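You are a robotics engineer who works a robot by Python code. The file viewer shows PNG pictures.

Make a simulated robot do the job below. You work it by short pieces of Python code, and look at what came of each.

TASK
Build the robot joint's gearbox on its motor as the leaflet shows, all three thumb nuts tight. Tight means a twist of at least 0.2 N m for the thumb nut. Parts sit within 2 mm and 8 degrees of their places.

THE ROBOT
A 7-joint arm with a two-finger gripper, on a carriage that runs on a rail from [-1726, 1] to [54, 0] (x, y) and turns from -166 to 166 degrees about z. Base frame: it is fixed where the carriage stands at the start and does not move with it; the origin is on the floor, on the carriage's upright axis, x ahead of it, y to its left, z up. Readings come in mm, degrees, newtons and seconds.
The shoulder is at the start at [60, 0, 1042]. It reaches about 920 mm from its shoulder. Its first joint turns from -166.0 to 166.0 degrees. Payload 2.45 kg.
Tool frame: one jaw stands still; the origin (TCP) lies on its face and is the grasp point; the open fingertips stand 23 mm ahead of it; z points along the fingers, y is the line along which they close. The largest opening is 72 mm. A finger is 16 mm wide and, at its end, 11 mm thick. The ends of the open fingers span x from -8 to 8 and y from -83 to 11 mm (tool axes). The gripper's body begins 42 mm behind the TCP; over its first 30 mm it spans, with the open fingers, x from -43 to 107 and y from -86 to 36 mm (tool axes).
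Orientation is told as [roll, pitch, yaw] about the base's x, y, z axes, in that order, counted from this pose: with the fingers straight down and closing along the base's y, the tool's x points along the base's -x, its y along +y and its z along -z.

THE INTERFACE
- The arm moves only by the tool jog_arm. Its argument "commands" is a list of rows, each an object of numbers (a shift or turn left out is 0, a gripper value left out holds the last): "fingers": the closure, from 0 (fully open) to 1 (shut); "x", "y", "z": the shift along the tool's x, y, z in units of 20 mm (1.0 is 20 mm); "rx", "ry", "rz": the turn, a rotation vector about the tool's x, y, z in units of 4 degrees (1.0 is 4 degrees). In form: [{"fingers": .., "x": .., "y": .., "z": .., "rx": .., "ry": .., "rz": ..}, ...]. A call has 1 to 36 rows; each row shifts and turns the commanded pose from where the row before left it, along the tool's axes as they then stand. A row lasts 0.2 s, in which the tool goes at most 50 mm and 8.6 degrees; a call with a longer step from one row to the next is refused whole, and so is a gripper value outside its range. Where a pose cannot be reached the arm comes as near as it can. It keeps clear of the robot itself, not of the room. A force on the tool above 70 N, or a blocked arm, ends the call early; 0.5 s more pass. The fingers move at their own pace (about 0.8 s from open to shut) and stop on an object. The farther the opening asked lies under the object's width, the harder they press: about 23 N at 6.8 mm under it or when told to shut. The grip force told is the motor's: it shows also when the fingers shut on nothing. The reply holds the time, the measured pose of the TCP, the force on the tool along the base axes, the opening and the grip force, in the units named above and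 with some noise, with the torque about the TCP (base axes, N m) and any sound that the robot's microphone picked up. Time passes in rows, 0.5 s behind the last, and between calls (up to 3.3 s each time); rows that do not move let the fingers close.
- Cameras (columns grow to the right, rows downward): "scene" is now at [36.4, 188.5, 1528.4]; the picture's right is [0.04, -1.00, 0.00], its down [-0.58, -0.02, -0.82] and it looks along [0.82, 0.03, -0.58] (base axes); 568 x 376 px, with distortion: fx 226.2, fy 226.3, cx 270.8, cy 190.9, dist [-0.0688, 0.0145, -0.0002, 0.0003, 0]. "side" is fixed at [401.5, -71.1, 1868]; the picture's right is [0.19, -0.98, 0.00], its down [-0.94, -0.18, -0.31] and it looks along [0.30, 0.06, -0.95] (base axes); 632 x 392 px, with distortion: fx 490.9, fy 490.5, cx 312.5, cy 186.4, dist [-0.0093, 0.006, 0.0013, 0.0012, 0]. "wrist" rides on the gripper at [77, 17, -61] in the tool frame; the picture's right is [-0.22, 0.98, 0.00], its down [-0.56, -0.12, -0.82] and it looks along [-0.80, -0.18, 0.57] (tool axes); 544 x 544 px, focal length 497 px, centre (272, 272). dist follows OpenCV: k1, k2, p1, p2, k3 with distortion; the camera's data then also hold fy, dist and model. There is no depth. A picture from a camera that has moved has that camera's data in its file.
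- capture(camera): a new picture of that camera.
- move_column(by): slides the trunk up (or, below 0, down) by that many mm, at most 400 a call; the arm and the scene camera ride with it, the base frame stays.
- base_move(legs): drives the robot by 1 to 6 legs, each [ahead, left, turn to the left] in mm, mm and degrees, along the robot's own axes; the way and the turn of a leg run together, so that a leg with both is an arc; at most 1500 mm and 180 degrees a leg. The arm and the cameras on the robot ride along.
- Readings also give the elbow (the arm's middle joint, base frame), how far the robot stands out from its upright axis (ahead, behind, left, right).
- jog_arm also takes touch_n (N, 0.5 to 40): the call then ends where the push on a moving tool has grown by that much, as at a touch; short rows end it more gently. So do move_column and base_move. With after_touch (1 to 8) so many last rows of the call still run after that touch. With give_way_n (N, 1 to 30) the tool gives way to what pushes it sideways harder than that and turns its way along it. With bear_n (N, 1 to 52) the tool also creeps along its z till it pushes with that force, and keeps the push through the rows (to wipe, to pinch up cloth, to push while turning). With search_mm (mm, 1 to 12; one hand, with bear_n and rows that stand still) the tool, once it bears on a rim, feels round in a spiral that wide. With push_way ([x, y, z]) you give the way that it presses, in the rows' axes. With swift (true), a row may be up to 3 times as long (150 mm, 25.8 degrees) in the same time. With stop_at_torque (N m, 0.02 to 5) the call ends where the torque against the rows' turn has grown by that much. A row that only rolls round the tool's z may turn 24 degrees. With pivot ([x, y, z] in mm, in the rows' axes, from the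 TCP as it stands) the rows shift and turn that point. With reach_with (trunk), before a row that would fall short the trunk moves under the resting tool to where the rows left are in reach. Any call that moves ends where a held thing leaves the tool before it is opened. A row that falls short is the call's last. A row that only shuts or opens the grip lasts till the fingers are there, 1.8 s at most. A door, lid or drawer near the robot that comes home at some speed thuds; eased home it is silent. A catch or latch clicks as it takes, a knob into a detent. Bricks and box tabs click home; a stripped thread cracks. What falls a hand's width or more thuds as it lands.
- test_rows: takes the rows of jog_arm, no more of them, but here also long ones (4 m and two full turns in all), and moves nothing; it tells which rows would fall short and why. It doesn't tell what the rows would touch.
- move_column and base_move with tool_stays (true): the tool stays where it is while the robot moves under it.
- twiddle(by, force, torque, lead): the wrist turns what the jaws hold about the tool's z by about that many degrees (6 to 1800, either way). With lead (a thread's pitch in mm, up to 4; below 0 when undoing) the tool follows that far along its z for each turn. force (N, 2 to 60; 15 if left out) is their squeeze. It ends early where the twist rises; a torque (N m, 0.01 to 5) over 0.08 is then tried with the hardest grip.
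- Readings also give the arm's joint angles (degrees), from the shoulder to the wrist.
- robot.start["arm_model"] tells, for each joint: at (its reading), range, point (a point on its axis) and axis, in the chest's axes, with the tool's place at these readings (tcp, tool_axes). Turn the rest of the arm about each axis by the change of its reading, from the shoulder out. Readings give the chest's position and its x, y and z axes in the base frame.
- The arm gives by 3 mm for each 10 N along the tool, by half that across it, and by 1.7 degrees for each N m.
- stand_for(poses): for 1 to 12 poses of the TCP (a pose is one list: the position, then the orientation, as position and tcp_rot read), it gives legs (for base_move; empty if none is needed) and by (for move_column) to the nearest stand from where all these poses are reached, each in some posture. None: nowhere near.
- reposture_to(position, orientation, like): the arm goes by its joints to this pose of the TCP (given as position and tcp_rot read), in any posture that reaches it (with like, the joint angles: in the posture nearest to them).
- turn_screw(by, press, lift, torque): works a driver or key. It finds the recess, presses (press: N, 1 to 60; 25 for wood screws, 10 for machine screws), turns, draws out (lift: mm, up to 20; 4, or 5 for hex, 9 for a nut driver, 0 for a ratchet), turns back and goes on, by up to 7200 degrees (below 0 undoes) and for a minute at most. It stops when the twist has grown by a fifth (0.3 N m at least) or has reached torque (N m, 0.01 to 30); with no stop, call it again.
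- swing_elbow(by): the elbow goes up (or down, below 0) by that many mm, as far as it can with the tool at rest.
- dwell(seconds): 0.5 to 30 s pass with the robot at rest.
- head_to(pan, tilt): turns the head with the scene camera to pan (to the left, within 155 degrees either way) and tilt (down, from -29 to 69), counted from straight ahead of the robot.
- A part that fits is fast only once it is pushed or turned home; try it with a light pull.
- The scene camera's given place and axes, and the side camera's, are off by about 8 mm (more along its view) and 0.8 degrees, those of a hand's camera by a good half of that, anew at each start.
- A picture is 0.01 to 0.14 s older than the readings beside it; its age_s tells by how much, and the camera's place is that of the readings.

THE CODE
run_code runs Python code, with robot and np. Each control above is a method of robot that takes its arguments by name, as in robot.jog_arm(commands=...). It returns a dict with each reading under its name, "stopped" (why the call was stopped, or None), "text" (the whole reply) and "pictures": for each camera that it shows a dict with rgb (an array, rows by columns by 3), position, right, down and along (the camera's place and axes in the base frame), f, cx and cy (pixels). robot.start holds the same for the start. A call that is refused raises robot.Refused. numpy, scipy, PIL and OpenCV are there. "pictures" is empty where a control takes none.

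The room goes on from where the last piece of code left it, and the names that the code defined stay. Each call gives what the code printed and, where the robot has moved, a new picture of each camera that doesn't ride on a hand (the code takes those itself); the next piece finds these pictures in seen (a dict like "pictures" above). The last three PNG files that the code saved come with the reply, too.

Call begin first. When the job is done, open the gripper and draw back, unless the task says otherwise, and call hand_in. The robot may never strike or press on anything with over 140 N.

Request:
begin()

```text
The code runs in /workdir/runs/start0.
t: 0.0
position: [355.0, -171.8, 1119.5]
tcp_rot: [0.0, 0.0, -0.1]
wrist_force: [0.1, -0.3, 0.3]
torque: [0.01, -0.03, -0.03]
opening: 71.9
finger_force: 0.1
joint angles: [25.7, 1.5, -4.6, 121.7, -18.1, 66.7, -48.6]
elbow: [101.6, -22.6, 1446.6]
trunk travel left (down, up): [-525.0, 65.0]
robot x, y, heading: [-4.6, -1.5, 0.1]
stands out: [419.0, 1936.0, 229.0, 258.0]
chest position: [0.3, -0.0, 1042.0]
chest axes: [[1.0, 0.0, 0.0], [0.0, 1.0, 0.0], [0.0, 0.0, 1.0]]
head pan, tilt: [2.3, 35.3]
at 0 s; pictures: scene, side
```

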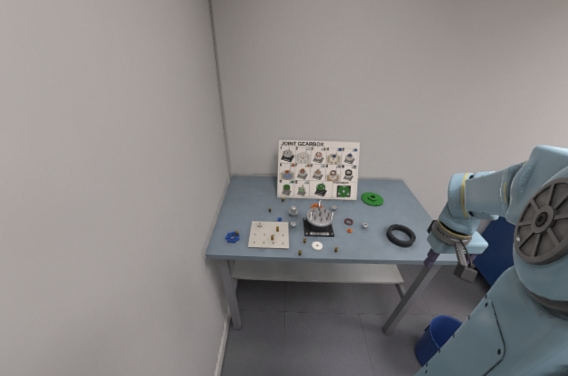

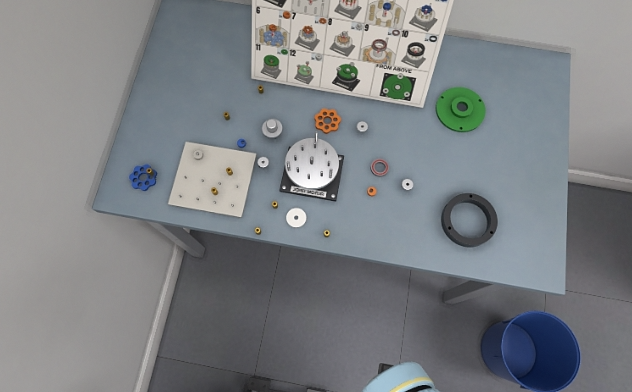

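```python
import json, cv2
from PIL import Image
s=robot.start
for k,v in s.items():
    if k not in('pictures','text'): print(k,v)
for c,p in s['pictures'].items():
    print(c,{k:(v if k!='rgb' else v.shape) for k,v in p.items()})
im=s['pictures']['side']['rgb']
Image.fromarray(im).crop((100,0,560,280)).resize((1610,980),Image.LANCZOS).save('a.png')
im=s['pictures']['scene']['rgb']
Image.fromarray(im).crop((200,120,440,280)).resize((1440,960),Image.LANCZOS).save('b.png')
r=robot.capture(camera='wrist')
print(r['text']); 
Image.fromarray(r['pictures']['wrist']['rgb']).save('c.png')
print({k:v for k,v in r['pictures']['wrist'].items() if k!='rgb'})
```

```text
stopped None
t 0.0
position [355.0, -171.8, 1119.5]
tcp_rot [0.0, 0.0, -0.1]
wrist_force [0.1, -0.3, 0.3]
torque [0.01, -0.03, -0.03]
opening 71.9
finger_force 0.1
joint angles [25.7, 1.5, -4.6, 121.7, -18.1, 66.7, -48.6]
elbow [101.6, -22.6, 1446.6]
trunk travel left (down, up) [-525.0, 65.0]
robot x, y, heading [-4.6, -1.5, 0.1]
stands out [419.0, 1936.0, 229.0, 258.0]
chest position [0.3, -0.0, 1042.0]
chest axes [[1.0, 0.0, 0.0], [0.0, 1.0, 0.0], [0.0, 0.0, 1.0]]
head pan, tilt [2.3, 35.3]
arm_model {'at': [25.75, 1.48, -4.63, 121.71, -18.07, 66.65, -48.65], 'range': [[-164.0, 164.0], [-84.0, 118.0], [-147.0, 147.0], [2.0, 147.0], [-164.0, 164.0], [-164.0, 164.0], [-172.0, 172.0]], 'point': [[60.0, 0.0, -168.4], [60.0, 0.0, 0.0], [62.8, -1.4, 121.7], [102.4, -23.9, 404.8], [195.4, -78.4, 380.0], [354.4, -171.9, 259.4], [354.4, -171.9, 189.4]], 'axis': [[0.0, 0.0, -1.0], [0.4344, 0.9007, 0.0], [0.0232, -0.0112, 0.9997], [0.5057, 0.8627, -0.0021], [0.7215, -0.4242, -0.5473], [0.6501, 0.572, -0.5003], [0.0, -0.0001, -1.0]], 'slides': [False, False, False, False, False, False, False], 'tcp': [354.4, -171.9, 77.8],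 'tool_axes': [[-1.0, 0.0001, 0.0], [0.0001, 1.0, -0.0001], [0.0, -0.0001, -1.0]]}
scene {'position': array([  36.4,  188.5, 1528.4]), 'right': array([ 0.0395, -0.9992,  0.    ]), 'down': array([-0.5774, -0.0228, -0.8162]), 'along': array([ 0.8155,  0.0323, -0.5778]), 'f': 226.2, 'cx': 270.8, 'cy': 190.9, 'fy': 226.3, 'dist': array([-0.0688,  0.0145, -0.0002,  0.0003,  0.    ]), 'model': 'radial', 'age_s': 0.053, 'rgb': (376, 568, 3)}
wrist {'position': array([ 277.7, -154.3, 1181.7]), 'right': array([ 2.189e-01,  9.757e-01, -8.000e-04]), 'down': array([ 0.5608, -0.1251,  0.8185]), 'along': array([ 0.7985, -0.1796, -0.5746]), 'f': 496.8, 'cx': 272.0, 'cy': 272.0, 'age_s': 0.024, 'rgb': (544, 544, 3)}
side {'position': array([ 401.5,  -71.1, 1868. ]), 'right': array([ 0.189, -0.982,  0.   ]), 'down': array([-0.9352, -0.18  , -0.3051]), 'along': array([ 0.2996,  0.0577, -0.9523]), 'f': 490.9, 'cx': 312.5, 'cy': 186.4, 'fy': 490.5, 'dist': array([-0.0093,  0.006 ,  0.0013,  0.0012,  0.    ]), 'model': 'radial', 'age_s': 0.104, 'rgb': (392, 632, 3)}
taken
{'position': array([ 277.7, -154.3, 1181.7]), 'right': array([ 2.189e-01,  9.757e-01, -8.000e-04]), 'down': array([ 0.5608, -0.1251,  0.8185]), 'along': array([ 0.7985, -0.1796, -0.5746]), 'f': 496.8, 'cx': 272.0, 'cy': 272.0, 'age_s': 0.024}
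at 0 s; pictures: a.png, b.png, c.png
```

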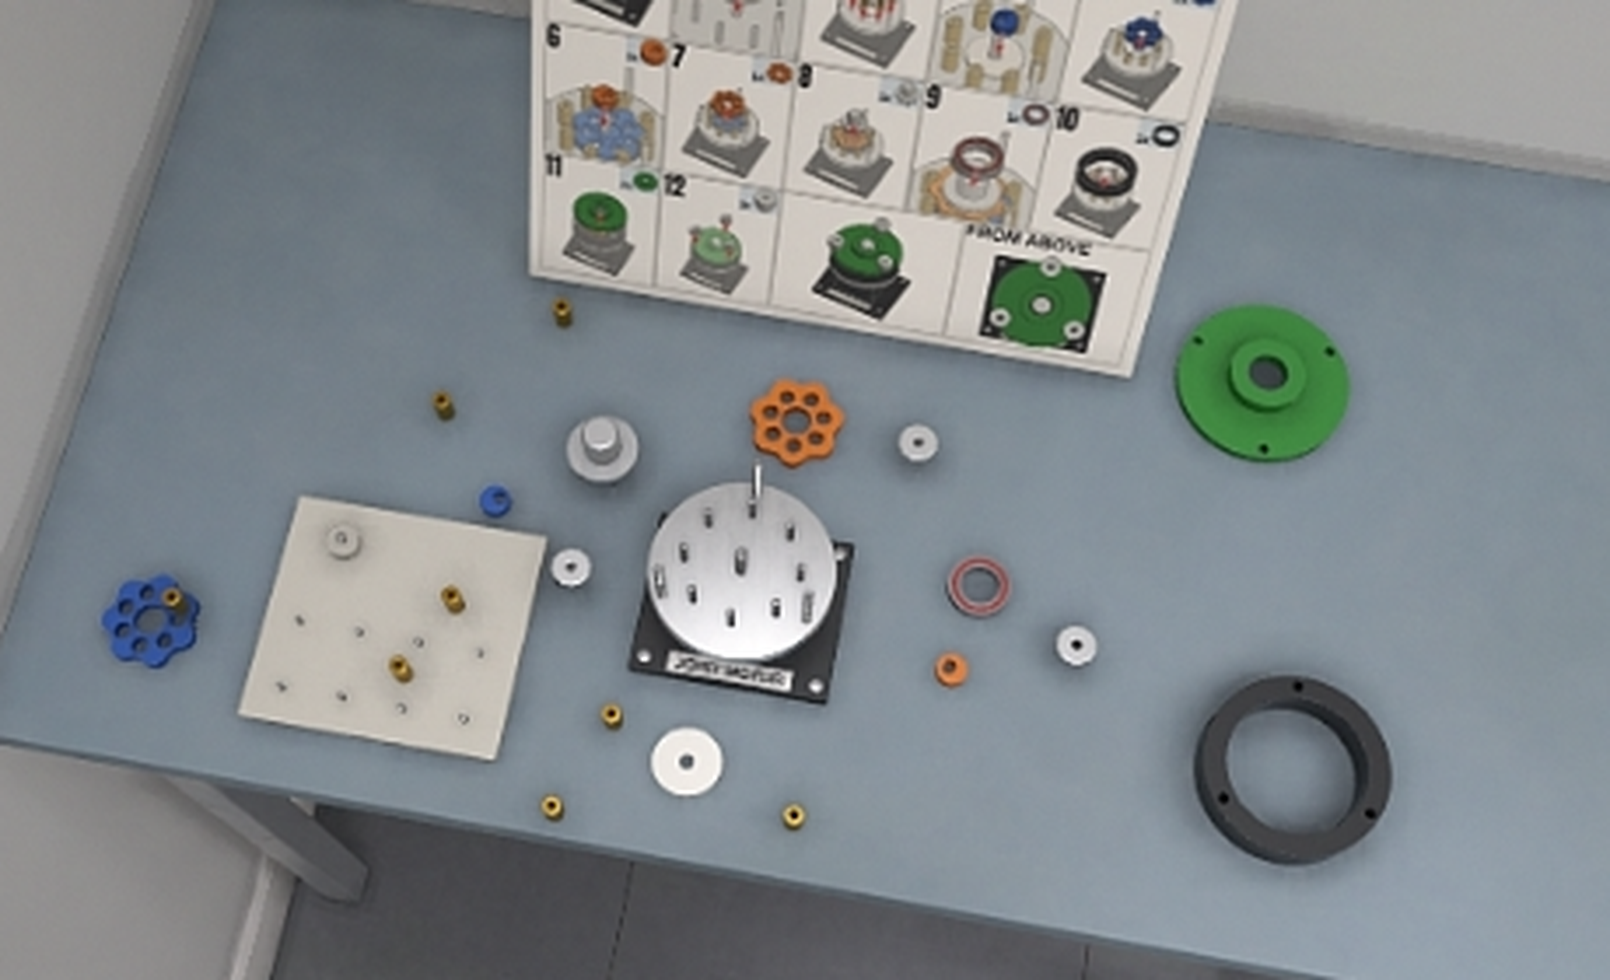

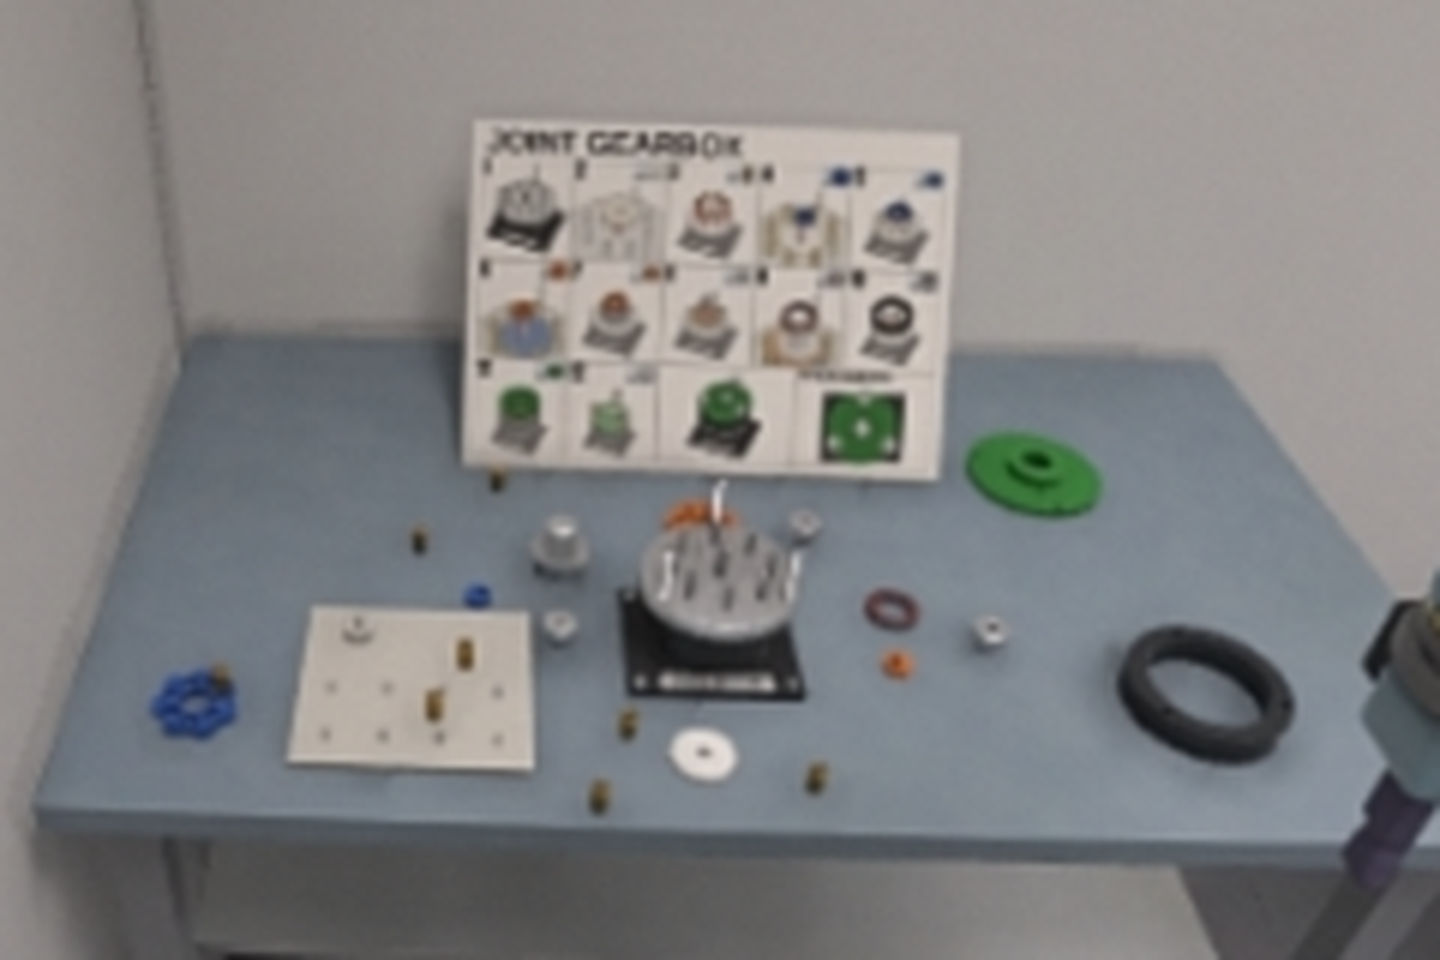

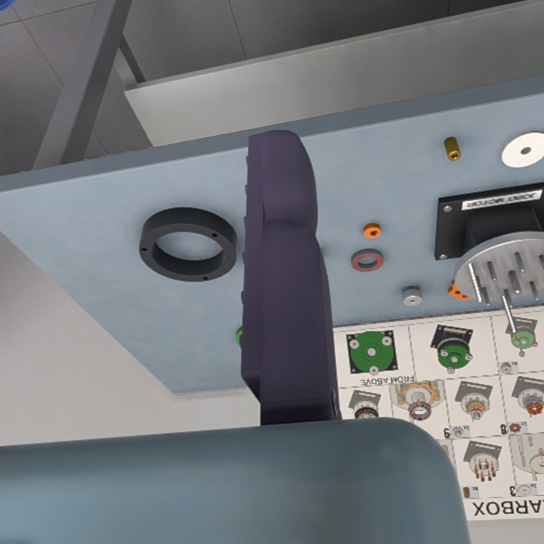

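```python
from scipy.spatial.transform import Rotation as Rot
np.set_printoptions(precision=2,suppress=True,linewidth=150)
R0=np.diag([-1.,1,-1])
def rpy2R(r): return Rot.from_euler('xyz',r,degrees=True).as_matrix()@R0
def R2rpy(R): return Rot.from_matrix(R@R0).as_euler('xyz',degrees=True)
def ray(p,u,v):
    fy=p.get('fy',p['f'])
    if 'dist' in p:
        K=np.array([[p['f'],0,p['cx']],[0,fy,p['cy']],[0,0,1]])
        x,y=cv2.undistortPoints(np.array([[[u,v]]],float),K,np.array(p['dist']))[0,0]
    else: x,y=(u-p['cx'])/p['f'],(v-p['cy'])/fy
    d=np.array(p['along'])+x*np.array(p['right'])+y*np.array(p['down'])
    return np.array(p['position'],float),d/np.linalg.norm(d)
def onz(p,u,v,z):
    o,d=ray(p,u,v); return o+d*(z-o[2])/d[2]
def tri(obs):
    A=np.zeros((3,3));b=np.zeros(3);rs=[]
    for p,u,v in obs:
        o,d=ray(p,u,v);M=np.eye(3)-np.outer(d,d);A+=M;b+=M@o;rs.append((o,M))
    X=np.linalg.solve(A,b)
    return X,np.array([np.linalg.norm(M@(X-o)) for o,M in rs])
def proj(p,X):
    X=np.atleast_2d(X)-np.array(p['position'])
    z=X@p['along'];x=X@p['right']/z;y=X@p['down']/z
    if 'dist' in p:
        k1,k2,p1,p2,k3=p['dist'];r2=x*x+y*y;k=1+k1*r2+k2*r2**2+k3*r2**3
        x,y=x*k+2*p1*x*y+p2*(r2+2*x*x),y*k+p1*(r2+2*y*y)+2*p2*x*y
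    return np.stack([p['cx']+p['f']*x,p['cy']+p.get('fy',p['f'])*y],1)
S0=s['pictures']['side'];C0=s['pictures']['scene'];W0=r['pictures']['wrist']
def sd(x,y): return (S0,100+x/3.5,y/3.5)
def sc(x,y): return (C0,200+x/6,120+y/6)
print('washer',tri([sd(687,762),sc(703,752),(W0,526,150)]))
print('ocam',tri([sd(951,668),sc(897,662),(W0,373,231)]))
print('bearing',tri([sd(979,586),sc(892,606),(W0,368,262)]))
print('motor pin top',tri([sd(757,466),sc(722,483),(W0,514,332)]))
print('ring',tri([sd(1297,762),sc(1208,682),(W0,188,249)]))
print('leaf bl',tri([sd(530,272),sc(463,464)]))
print('leaf br',tri([sd(1131,376),sc(938,478)]))
print('board',tri([sd(238,714),sc(289,762)]))
print('table corner',tri([(S0,93,209),sc(38,805)]))
```

```text
washer (array([660.63,  18.29, 805.99]), array([ 4.97, 10.58,  6.35]))
ocam (array([ 754.69, -136.94,  804.31]), array([5.  , 9.33, 5.57]))
bearing (array([ 813.61, -146.59,  806.3 ]), array([4.9 , 9.25, 5.36]))
motor pin top (array([819.11,   1.84, 921.09]), array([2.78, 6.3 , 3.95]))
ring (array([ 733.06, -361.4 ,  810.35]), array([ 5.32, 10.23,  6.02]))
leaf bl (array([973.69, 190.83, 823.25]), array([2.04, 2.04]))
leaf br (array([ 978.46, -224.33,  815.34]), array([4.37, 4.37]))
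board (array([628.69, 298.48, 833.12]), array([3.34, 3.34]))
table corner (array([586.1 , 455.96, 833.31]), array([2.25, 2.25]))
at 0 s; pictures: none, as the robot has not moved
```

```python
import time
class St: pass
st=St(); st.r=s; st.f=0.0
def upd(r):
    if 'position' in r: st.r=r
    return r
def pose():
    return np.array(st.r['position'],float),rpy2R(st.r['tcp_rot'])
def brief(r=None):
    r=r or st.r
    print('t',r.get('t'),'pos',r['position'],'rot',r['tcp_rot'],'F',r['wrist_force'],'T',r['torque'],'open',r['opening'],'ff',r['finger_force'],'STOP' if r['stopped'] else '',r['stopped'] or '')
def rows_between(p0,Ra,p1,Rb,step=30,astep=6,n=None):
    rv=Rot.from_matrix(Ra.T@Rb).as_rotvec(degrees=True)
    d=np.array(p1)-p0
    if n is None: n=int(max(1,np.ceil(np.linalg.norm(d)/step),np.ceil(np.linalg.norm(rv)/astep)))
    rows=[];R=Ra.copy();dR=Rot.from_rotvec(rv/n,degrees=True).as_matrix()
    for i in range(n):
        t=R.T@d/n/20
        rows.append(dict(x=float(t[0]),y=float(t[1]),z=float(t[2]),rx=float(rv[0]/n/4),ry=float(rv[1]/n/4),rz=float(rv[2]/n/4)))
        R=R@dR
    return rows
print([m for m in dir(robot) if not m.startswith('_')])
r=upd(robot.base_move(legs=[[58,0,0]]))
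print(r['text'])
for nm,xy in dict(r1=(562,312),r2=(443,405),r3=(452,599),r4=(400,668),r5=(173,598),r6=(611,715),r7=(552,807),r8=(793,816),blue=(150,620),bcam=(495,500),hub=(602,450),odisc=(797,421),n1=(570,567),n2=(917,442),n3=(1076,645),green=(1263,383),ring=(1293,768),sp=(342,540),washer=(687,762)).items():
    X=onz(*sd(*xy),820); print(nm,X,np.hypot(X[0]-114,X[1]).round())
```

```text
['Refused', 'start']
t: 1.2
position: [405.6, -172.1, 1119.7]
tcp_rot: [0.0, 0.0, -0.1]
wrist_force: [-0.9, 0.3, -0.1]
torque: [-0.01, -0.04, 0.0]
opening: 71.9
finger_force: 0.0
joint angles: [25.7, 1.5, -4.6, 121.7, -18.1, 66.7, -48.7]
elbow: [154.1, -21.9, 1447.7]
trunk travel left (down, up): [-525.0, 65.0]
robot x, y, heading: [48.4, -2.7, 0.0]
stands out: [419.0, 1987.0, 229.0, 258.0]
chest position: [50.8, -0.4, 1040.5]
chest axes: [[1.0, 0.0, 0.0003], [0.0, 1.0, 0.0], [-0.0003, 0.0, 1.0]]
head pan, tilt: [2.3, 35.3]
r1 [948.35 161.03 820.  ] 850.0
r2 [864.74 224.12 820.  ] 783.0
r3 [731.23 184.81 820.  ] 644.0
r4 [679.44 206.25 820.  ] 602.0
r5 [697.81 362.95 820.  ] 687.0
r6 [674.42  67.08 820.  ] 564.0
r7 [609.31  90.56 820.  ] 504.0
r8 [632.09 -57.83 820.  ] 521.0
blue [680.49 373.22 820.  ] 678.0
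bcam [804.  173.6 820. ] 712.0
hub [852.53 111.94 820.  ] 747.0
odisc [897.91 -11.81 820.  ] 784.0
n1 [767.23 114.58 820.  ] 663.0
n2 [897.89 -93.15 820.  ] 789.0
n3 [ 776.42 -215.85  820.  ] 697.0
green [ 985.25 -315.44  820.  ] 927.0
ring [ 721.62 -360.02  820.  ] 706.0
sp [757.53 265.57 820.  ] 696.0
washer [653.49  13.72 820.  ] 540.0
at 1 s; pictures: scene, side
```

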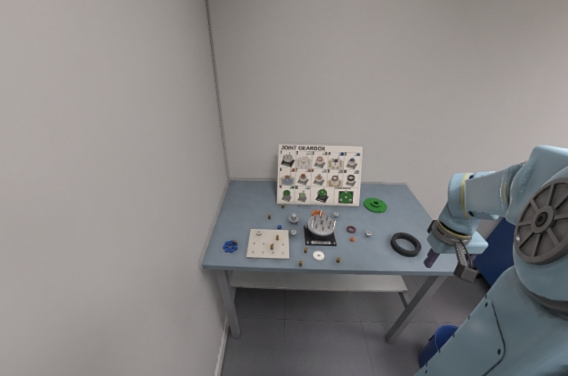

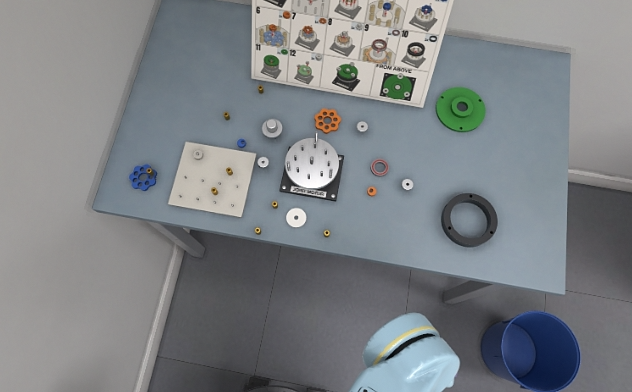

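```python
def jog(rows,**kw):
    r=upd(robot.jog_arm(commands=rows,**kw)); return r
def goto(p,rpy=None,R=None,step=35,astep=6.5,quiet=False,test=False,**kw):
    p0,Ra=pose()
    Rb=R if R is not None else (Ra if rpy is None else rpy2R(rpy))
    rows=rows_between(p0,Ra,np.array(p,float),Rb,step,astep)
    if test:
        t=robot.test_rows(commands=rows); print(t['text']); return t
    for i in range(0,len(rows),36):
        r=jog(rows[i:i+36],**kw)
        if r['stopped']: break
    if not quiet or r['stopped']: brief(r)
    return r
pics={}
def cap(name=None,save=None,scale=2,flip=True):
    r=robot.capture(camera='wrist'); p=r['pictures']['wrist']
    p['tcp']=pose()
    if name: pics[name]=p
    if save:
        im=Image.fromarray(p['rgb'])
        if flip: im=im.rotate(180)
        im.resize((int(544*scale),)*2,Image.LANCZOS).save(save)
    return p
goto([700,-60,1130],[0,-15,0],test=True)
print(robot.stand_for(poses=[[940,-300,850,0,0,0]])['text'])
print(robot.stand_for(poses=[[940,160,850,0,0,0]])['text'])
print(robot.stand_for(poses=[[860,0,850,0,0,0]])['text'])
```

```text
every row is in reach
legs: None
by: None
legs: None
by: None
legs: None
by: None
at 1 s; pictures: scene, side
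```

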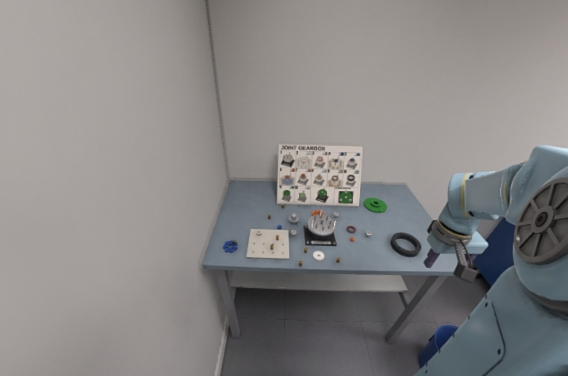

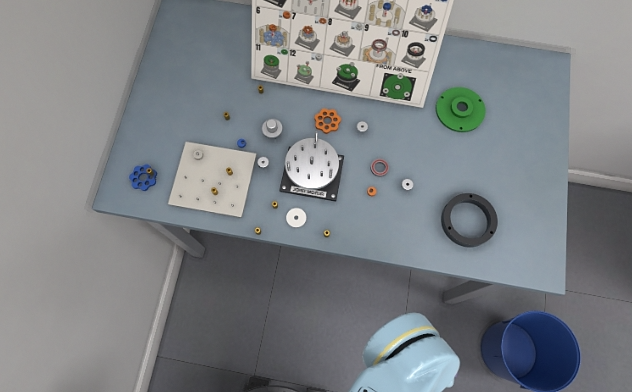

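```python
goto([650,-60,1130],[0,-10,0])
p=cap('L1','a.png')
goto([650,120,1130],[0,-10,0])
p=cap('L2','b.png')
```

```text
t 3.4 pos [649.5, -60.5, 1129.5] rot [0.1, -9.8, 0.2] F [0.0, -0.5, -0.2] T [0.01, 0.01, -0.03] open 71.9 ff 0.1  
t 5.0 pos [651.2, 120.9, 1130.5] rot [0.0, -9.9, -0.5] F [0.0, -0.6, 0.5] T [0.0, 0.02, -0.01] open 71.9 ff 0.0
at 5 s; pictures: scene, side, a.png, b.png
```

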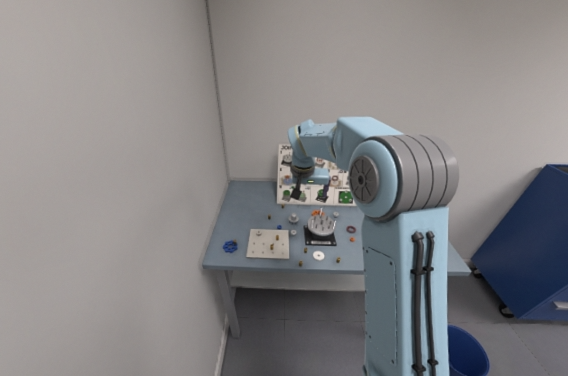

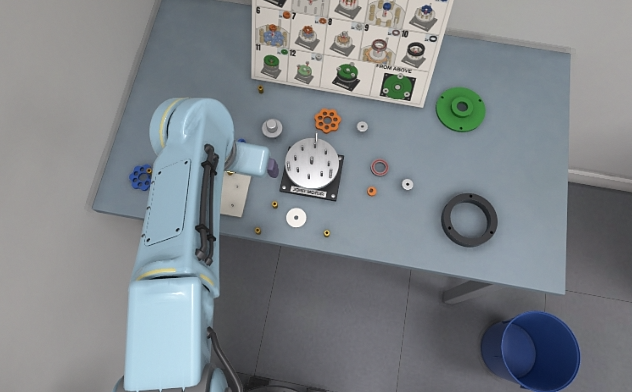

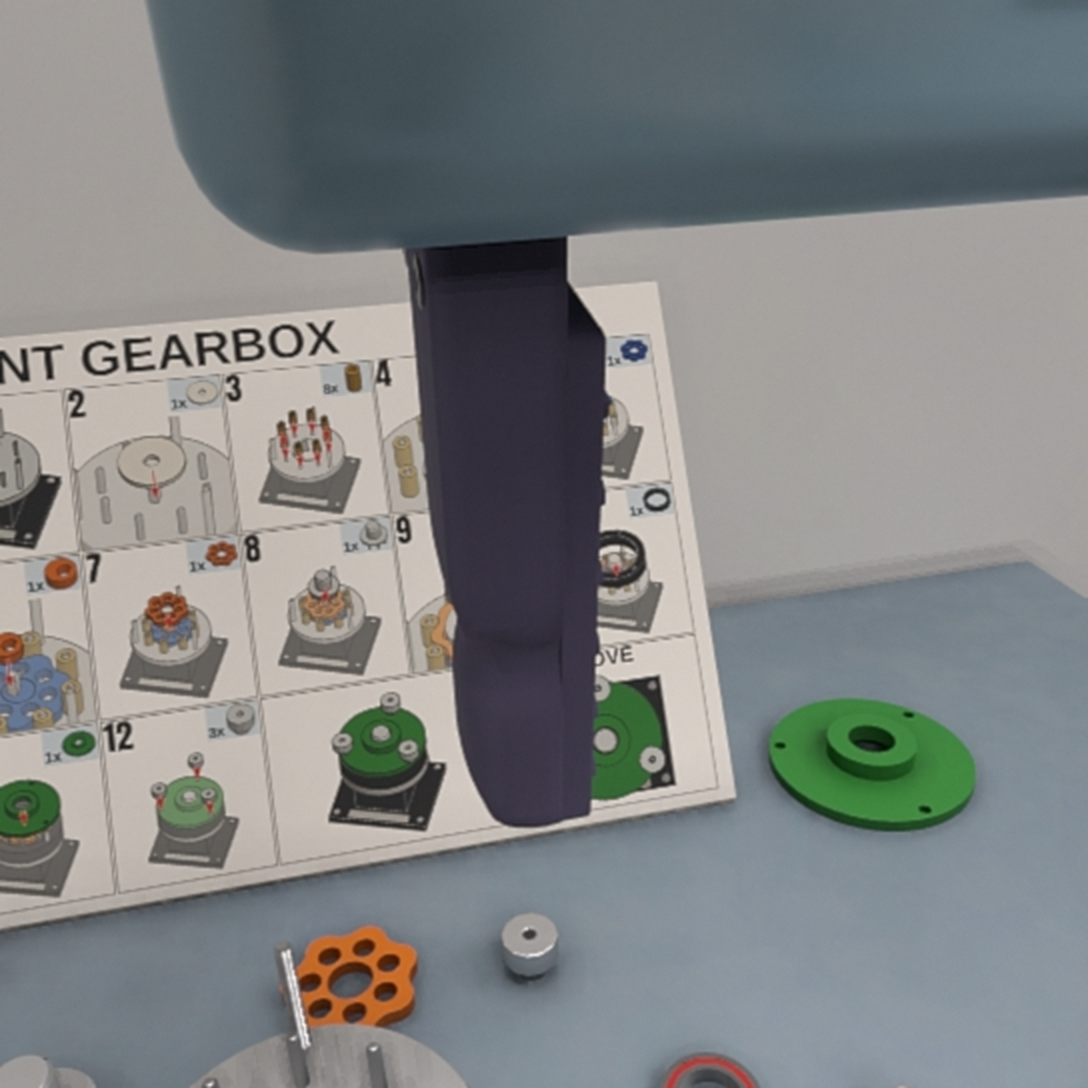

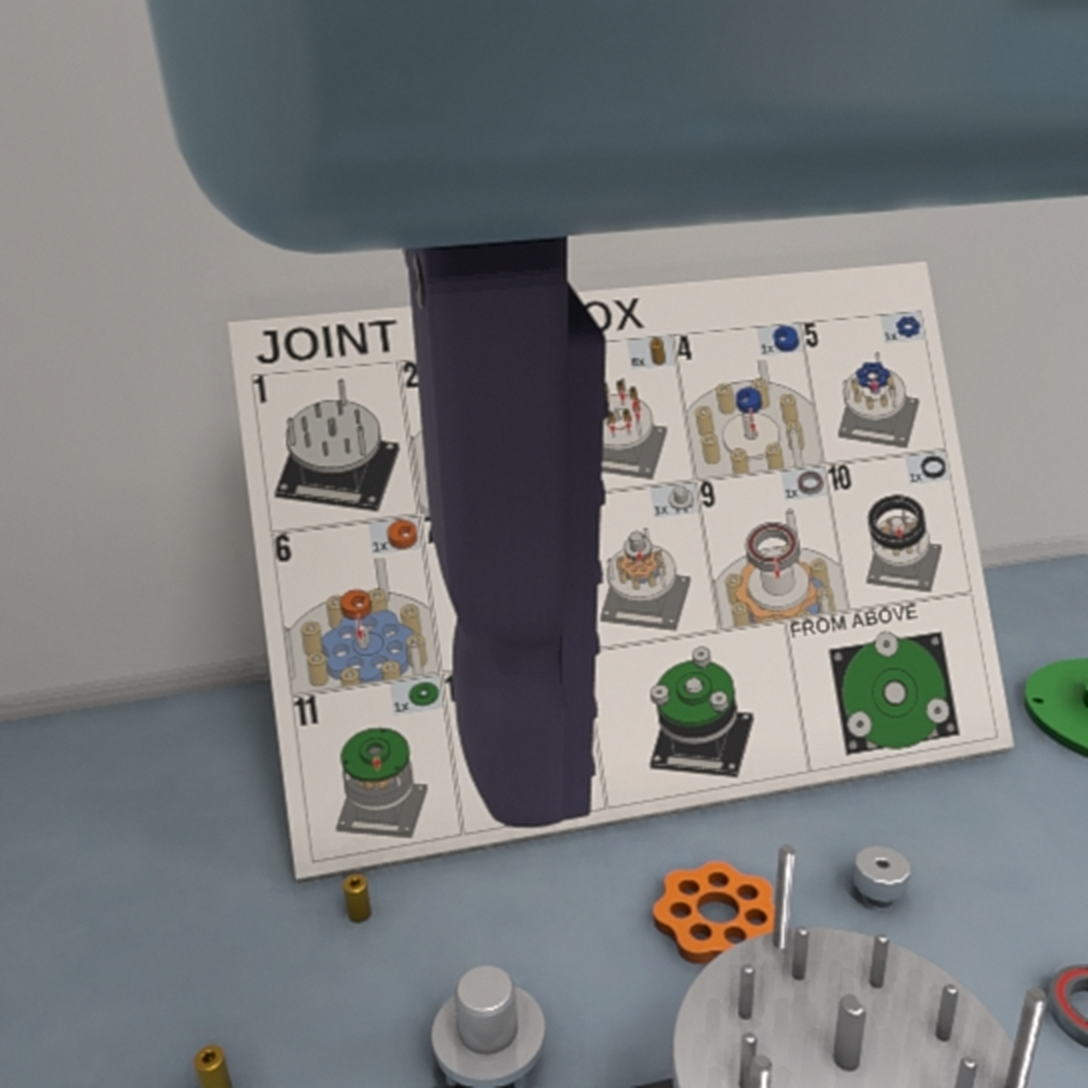

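```python
def W(n,x,y,sc=2): return (pics[n],544-x/sc,544-y/sc)
print('odisc',tri([W('L1',351,978),W('L2',718,908)]))
print('nut',tri([W('L1',529,934),W('L2',882,864)]))
print('leaf br',tri([W('L1',735,797),W('L2',1013,747)]))
print('leaf tr',tri([W('L1',657,282),W('L2',927,263)]))
print('green h',tri([W('L1',781,745),W('L2',1037,700)]))
print('stud',tri([W('L1',283,947),W('L2',787,850)]))
print('pin',tri([W('L1',374,1047),W('L2',880,938)]))
for n in ('L1','L2'):
    p=pics[n];t,R=p['tcp']
    print(R.T@(p['position']-t),R.T@p['right'],R.T@p['down'],R.T@p['along'])
```

```text
odisc (array([904.92, -10.77, 807.33]), array([0.31, 0.31]))
nut (array([896.9 , -92.87, 822.03]), array([0.88, 0.88]))
leaf br (array([ 977.65, -226.28,  807.49]), array([0.94, 0.94]))
leaf tr (array([1130.87, -228.57, 1064.72]), array([1.25, 1.25]))
green h (array([1015.45, -270.83,  807.45]), array([1.36, 1.36]))
stud (array([819.65,   0.89, 921.13]), array([0.89, 0.89]))
pin (array([794.36, -24.68, 896.75]), array([0.9, 0.9]))
[ 74.92  18.   -61.72] [-0.22  0.98 -0.  ] [-0.56 -0.13 -0.82] [-0.8  -0.18  0.57]
[ 76.94  17.84 -63.17] [-0.22  0.98 -0.  ] [-0.56 -0.12 -0.82] [-0.8  -0.18  0.57]
at 5 s; pictures: none, as the robot has not moved
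```

```python
AM=s['arm_model']
def fk(q,links=False):
    R=np.eye(3);t=np.zeros(3);pts=[]
    for i in range(7):
        a=np.array(AM['axis'][i]);a=a/np.linalg.norm(a);p=np.array(AM['point'][i])
        pts.append(R@p+t)
        Ri=Rot.from_rotvec(a*np.radians(q[i]-AM['at'][i])).as_matrix()
        t=t+R@(p-Ri@p);R=R@Ri
    P=R@np.array(AM['tcp'])+t;Rt=R@np.array(AM['tool_axes']).T
    c=np.array(st.r['chest position']);A=np.array(st.r['chest axes']).T
    if links: return c+A@P,A@Rt,[c+A@x for x in pts]
    return c+A@P,A@Rt
print(st.r['joint angles'],st.r['elbow'],st.r['chest position'])
P,R,L=fk(st.r['joint angles'],True);print(P,R2rpy(R),L,st.r['position'])
goto([880,60,1060],[0,-25,0],test=True)
```

```text
[-10.6, 25.1, 4.3, 86.5, -24.1, 69.1, -2.0] [314.9, 39.5, 1394.0] [51.1, -0.7, 1040.5]
[ 650.29  121.5  1129.9 ] [  0.03 -10.06  -0.4 ] [array([111.13,  -0.66, 872.11]), array([ 111.1 ,   -0.71, 1040.51]), array([ 161.84,    8.71, 1150.78]), array([ 313.69,   40.  , 1391.98]), array([ 420.71,   67.81, 1389.49]), array([ 618.57,  121.62, 1308.71]), array([ 630.79,  121.57, 1239.79])] [651.2, 120.9, 1130.5]
every row is in reach
at 5 s; pictures: scene, side
```

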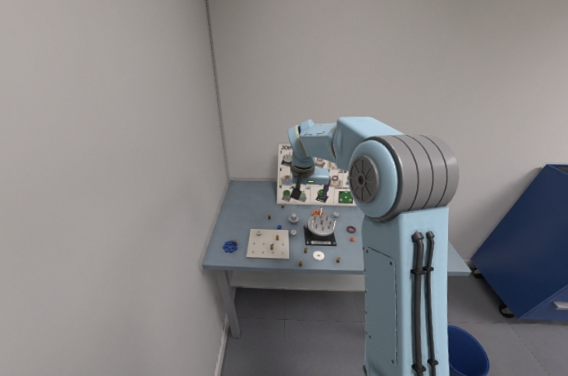

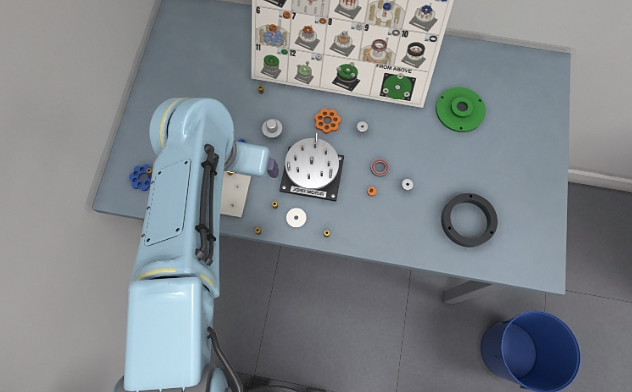

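```python
goto([880,200,1030],[0,-22,0]); cap('L3','a.png')
goto([900,30,1030],[0,-22,0]); cap('L4','b.png')
goto([890,-130,1030],[0,-22,0]); cap('L5','c.png')
```

```text
t 7.3 pos [865.5, 196.2, 1037.7] rot [0.1, -21.8, 0.3] F [-0.2, -0.4, -0.2] T [-0.04, 0.01, -0.02] open 71.9 ff 0.0  
t 8.8 pos [892.5, 54.6, 1030.0] rot [0.1, -21.7, 0.3] F [0.5, 0.3, -0.5] T [0.01, -0.03, -0.02] open 71.9 ff 0.0  
t 10.4 pos [888.7, -110.1, 1029.2] rot [-0.1, -22.1, -0.2] F [0.1, -0.7, -1.0] T [0.06, -0.02, 0.03] open 71.9 ff 0.1
at 10 s; pictures: scene, side, a.png, b.png, c.png
```

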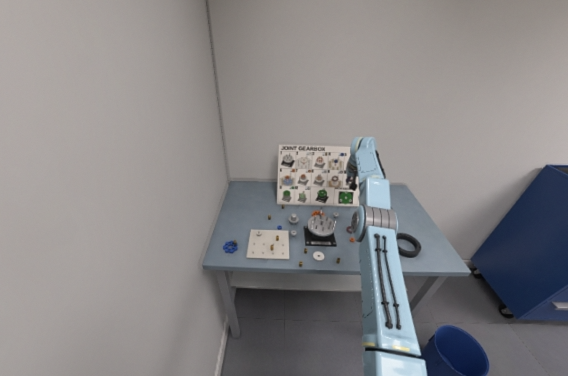

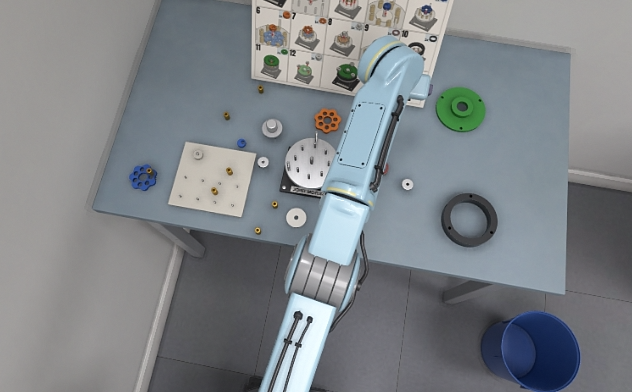

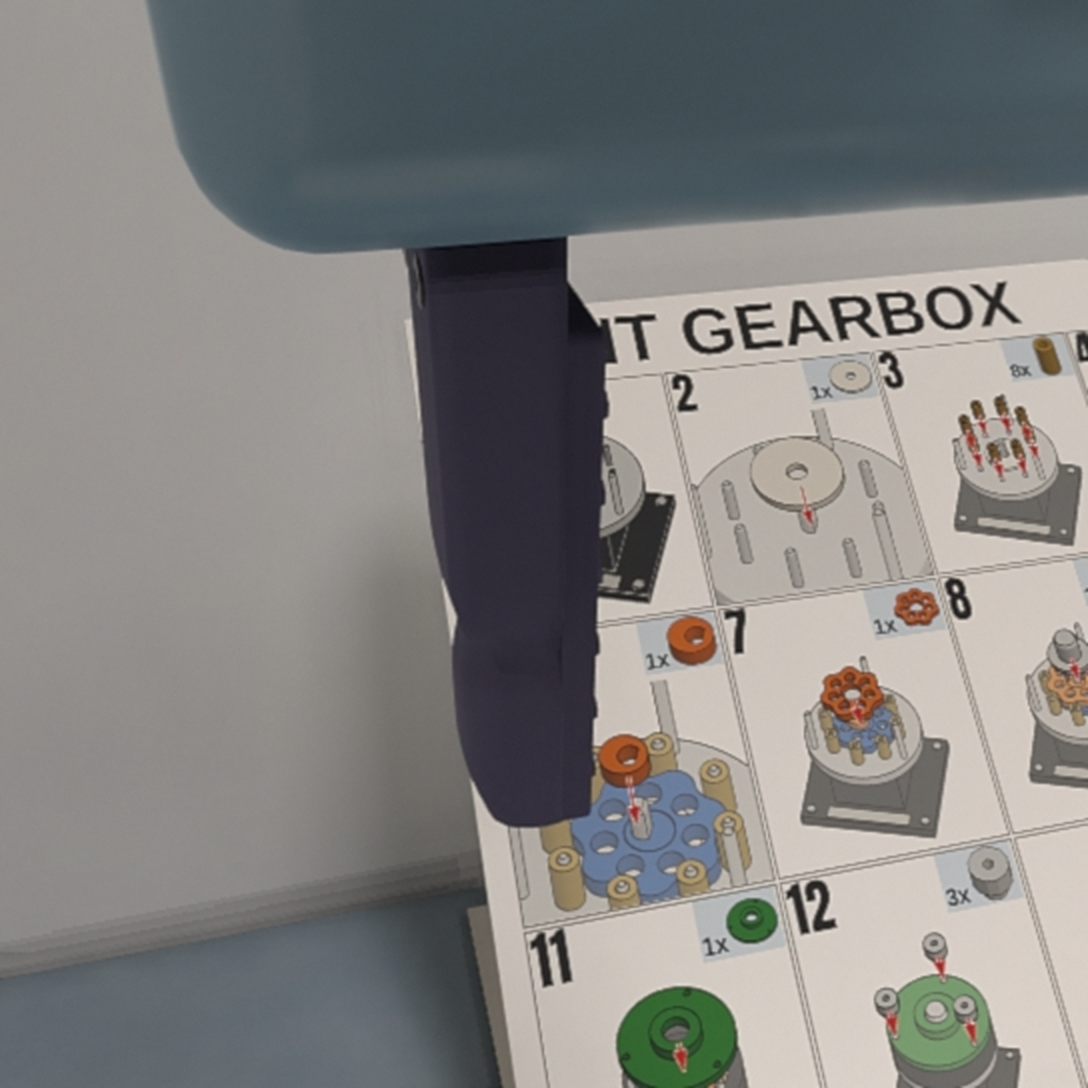

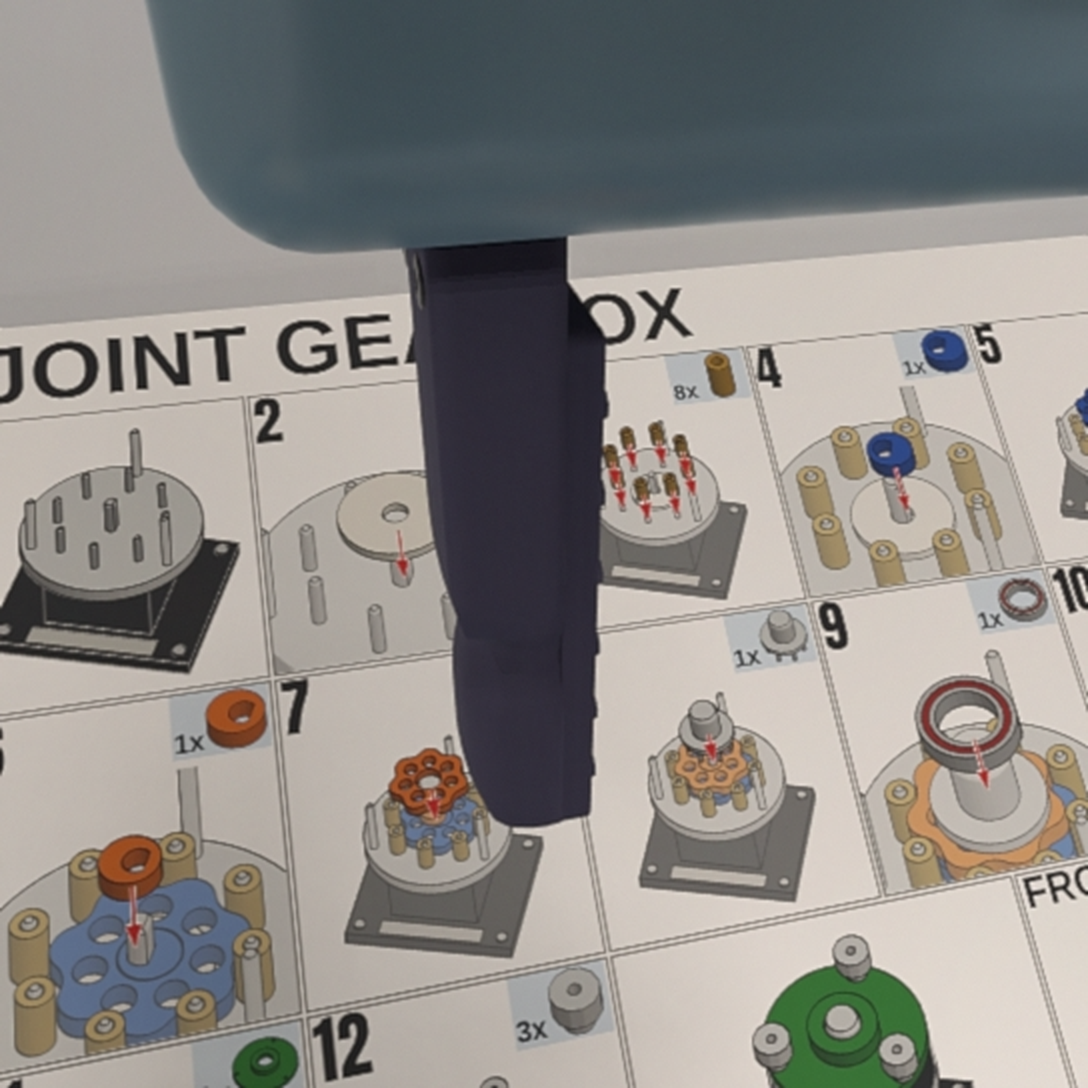

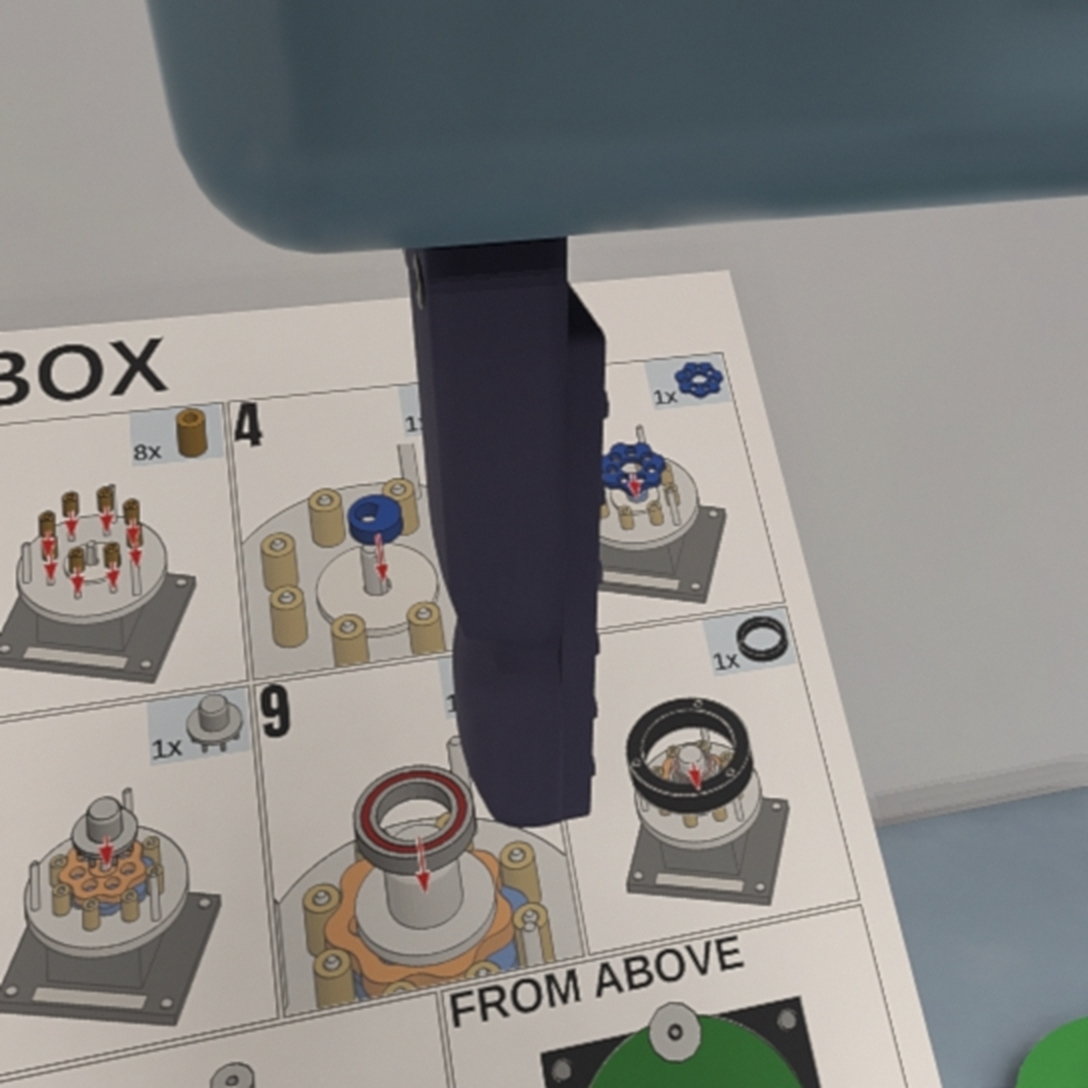

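```python
print(st.r['text'])
goto([620,-20,1080],[0,0,0])
print(st.r['text'])
from scipy.optimize import least_squares
RNG=np.array(AM['range'])
def ik(P,R,q0,w=0.02):
    q0=np.array(q0,float)
    def res(q):
        p,r=fk(q)
        return np.r_[p-P,3*Rot.from_matrix(R.T@r).as_rotvec(degrees=True),w*(q-q0)]
    so=least_squares(res,np.clip(q0,RNG[:,0]+.1,RNG[:,1]-.1),bounds=(RNG[:,0],RNG[:,1]))
    return so.x,np.linalg.norm(so.fun[:6])
q=np.array(st.r['joint angles'])
for yaw in (0,45,90,135,180,-135,-90,-45):
    for nm,q0 in (('A',[0,60,0,50,-20,70,-yaw]),('B',[0,60,0,50,-160,-70,((180-yaw+180)%360-180)]),('C',[0,60,0,50,160,-70,((180-yaw+180)%360-180)])):
        print(yaw,nm,*ik(np.array([760,0,900]),rpy2R([0,0,yaw]),q0))
```

```text
t: 10.4
position: [888.7, -110.1, 1029.2]
tcp_rot: [-0.1, -22.1, -0.2]
wrist_force: [0.1, -0.7, -1.0]
torque: [0.06, -0.02, 0.03]
opening: 71.9
finger_force: 0.1
joint angles: [9.2, 72.5, 3.8, 12.6, -25.8, 86.9, -33.9]
elbow: [504.7, -60.6, 1132.3]
out of reach, approached as far as the arm can: row 6 (row 6: the arm is stretched; short by 20.0 mm and 0.0 degrees)
joints allow a turn about the tool's z of: [210.0, -140.0]
trunk travel left (down, up): [-525.0, 65.0]
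robot x, y, heading: [48.6, -2.7, 0.0]
stands out: [860.0, 1987.0, 229.0, 219.0]
chest position: [51.3, 0.7, 1045.5]
chest axes: [[1.0, 0.0001, -0.0001], [-0.0001, 1.0, -0.0001], [0.0001, 0.0001, 1.0]]
head pan, tilt: [2.3, 35.3]
t 13.1 pos [619.8, -21.3, 1078.9] rot [-0.2, -0.5, -0.3] F [0.5, -0.3, -0.1] T [-0.01, -0.01, -0.02] open 71.9 ff 0.1  
t: 13.1
position: [619.8, -21.3, 1078.9]
tcp_rot: [-0.2, -0.5, -0.3]
wrist_force: [0.5, -0.3, -0.1]
torque: [-0.01, -0.01, -0.02]
opening: 71.9
finger_force: 0.1
joint angles: [8.8, 25.6, 9.1, 95.0, -24.1, 69.6, -17.0]
elbow: [319.5, -24.3, 1390.2]
joints allow a turn about the tool's z of: [300.0, -180.0]
trunk travel left (down, up): [-525.0, 65.0]
robot x, y, heading: [48.6, -2.7, 0.0]
stands out: [622.0, 1987.0, 229.0, 219.0]
chest position: [52.3, -0.4, 1042.7]
chest axes: [[1.0, 0.0, -0.0003], [0.0, 1.0, 0.0], [0.0003, 0.0, 1.0]]
head pan, tilt: [2.3, 35.3]
0 A [  2.51  56.56   5.07  68.26 -22.78  64.9  -14.43] 0.004415451972495169
0 B [  -2.57   56.56   -5.06   68.26 -157.21  -64.91 -165.51] 0.004416407979123151
0 C [  17.12   61.27   35.96   68.26  164.    -72.03 -138.65] 0.013226841407446187
45 A [  2.51  56.57   5.07  68.26 -22.78  64.9  -59.43] 0.004414659074685653
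45 B [  -2.57   56.56   -5.06   68.26 -157.21  -64.91  149.49] 0.00441560012124165
45 C [ 17.02  59.95  33.9   70.53 164.   -67.23 172.  ] 9.238039923228206
90 A [   2.51   56.57    5.07   68.26  -22.78   64.9  -104.43] 0.004414340035704707
90 B [  -2.57   56.56   -5.06   68.26 -157.21  -64.91  104.49] 0.004415241996683393
90 C [ 17.12  61.28  35.96  68.26 164.   -72.03 131.35] 0.013227986829363008
135 A [   2.51   56.57    5.07   68.26  -22.78   64.9  -149.43] 0.0044146904253822205
135 B [  -2.57   56.56   -5.06   68.26 -157.21  -64.91   59.49] 0.0044155694292454155
135 C [ 17.12  61.28  35.96  68.26 164.   -72.03  86.35] 0.013227799662514979
180 A [  26.54   71.14   62.59   68.61  -86.82   86.9  -172.  ] 0.9473330237696305
180 B [  -2.57   56.56   -5.06   68.26 -157.21  -64.91   14.49] 0.0044163547589948235
180 C [ 17.12  61.27  35.96  68.26 164.   -72.03  41.35] 0.013227136475068617
-135 A [  2.51  56.56   5.07  68.27 -22.78  64.89 120.57] 0.004416295678275554
-135 B [  -2.57   56.56   -5.06   68.27 -157.21  -64.9   -30.51] 0.004417164378902651
-135 C [ 17.12  61.27  35.96  68.27 164.   -72.03  -3.65] 0.013226389543379962
-90 A [  2.51  56.56   5.07  68.27 -22.78  64.89  75.57] 0.004416609136305332
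-90 B [  -2.57   56.56   -5.06   68.27 -157.21  -64.9   -75.51] 0.0044174853486489436
-90 C [ 17.12  61.27  35.96  68.27 164.   -72.03 -48.65] 0.01322599214285437
-45 A [  2.51  56.56   5.07  68.27 -22.78  64.89  30.57] 0.004416252501497981
-45 B [  -2.57   56.56   -5.06   68.27 -157.21  -64.9  -120.51] 0.004417201455136039
-45 C [ 17.12  61.27  35.96  68.27 164.   -72.03 -93.65] 0.013226178946025506
at 13 s; pictures: scene, side
```

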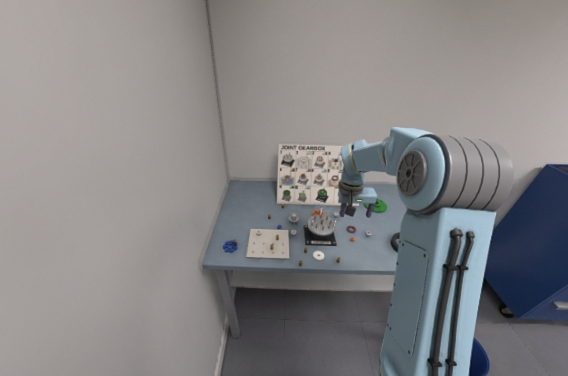

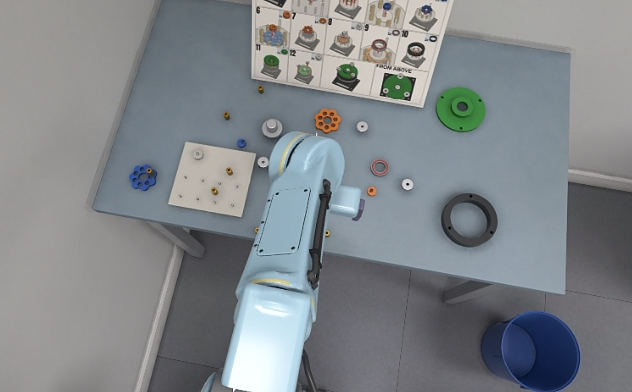

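```python
goto([560,0,1160],[0,0,0])
def Rt(az,tilt,yaw):
    # yaw about the vertical first, then lean the fingers by tilt toward azimuth az
    a=np.radians(az); ax=np.array([np.sin(a),-np.cos(a),0])
    return Rot.from_rotvec(ax*np.radians(tilt)).as_matrix()@rpy2R([0,0,yaw])
R=Rt(0,20,180); print(R,R2rpy(R))
q,e=ik(np.array([600,0,1160]),R,[0,20,0,90,-157,-60,15]);print(q,e)
r=upd(robot.reposture_to(position=[600,0,1160],orientation=[float(x) for x in R2rpy(R)],like=[float(x) for x in q]))
print(r['text'])
cap('S1','a.png',flip=False)
```

```text
t 14.2 pos [562.0, 1.1, 1161.7] rot [0.1, 0.4, 0.2] F [-0.5, 0.6, -0.5] T [0.04, -0.02, -0.02] open 71.9 ff 0.0  
[[ 0.94 -0.    0.34]
 [-0.   -1.    0.  ]
 [ 0.34 -0.   -0.94]] [  0.  20. 180.]
[  -5.9    11.14   -6.88  104.03 -164.    -52.35   11.91] 0.010606143849298423
t: 20.7
position: [600.4, -0.3, 1159.2]
tcp_rot: [0.0, 20.3, -180.0]
wrist_force: [-0.2, -0.5, -0.5]
torque: [-0.02, 0.02, 0.02]
opening: 71.9
finger_force: 0.1
joint angles: [-6.3, 11.3, -7.5, 104.0, -163.8, -52.1, 11.5]
elbow: [228.0, 5.2, 1430.4]
trunk travel left (down, up): [-525.0, 65.0]
robot x, y, heading: [48.6, -2.7, 0.0]
stands out: [626.0, 1987.0, 229.0, 218.0]
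chest position: [52.1, -0.9, 1041.7]
chest axes: [[1.0, 0.0, -0.0001], [0.0, 1.0, 0.0001], [0.0001, -0.0001, 1.0]]
head pan, tilt: [2.3, 35.3]
at 21 s; pictures: scene, side, a.png
```

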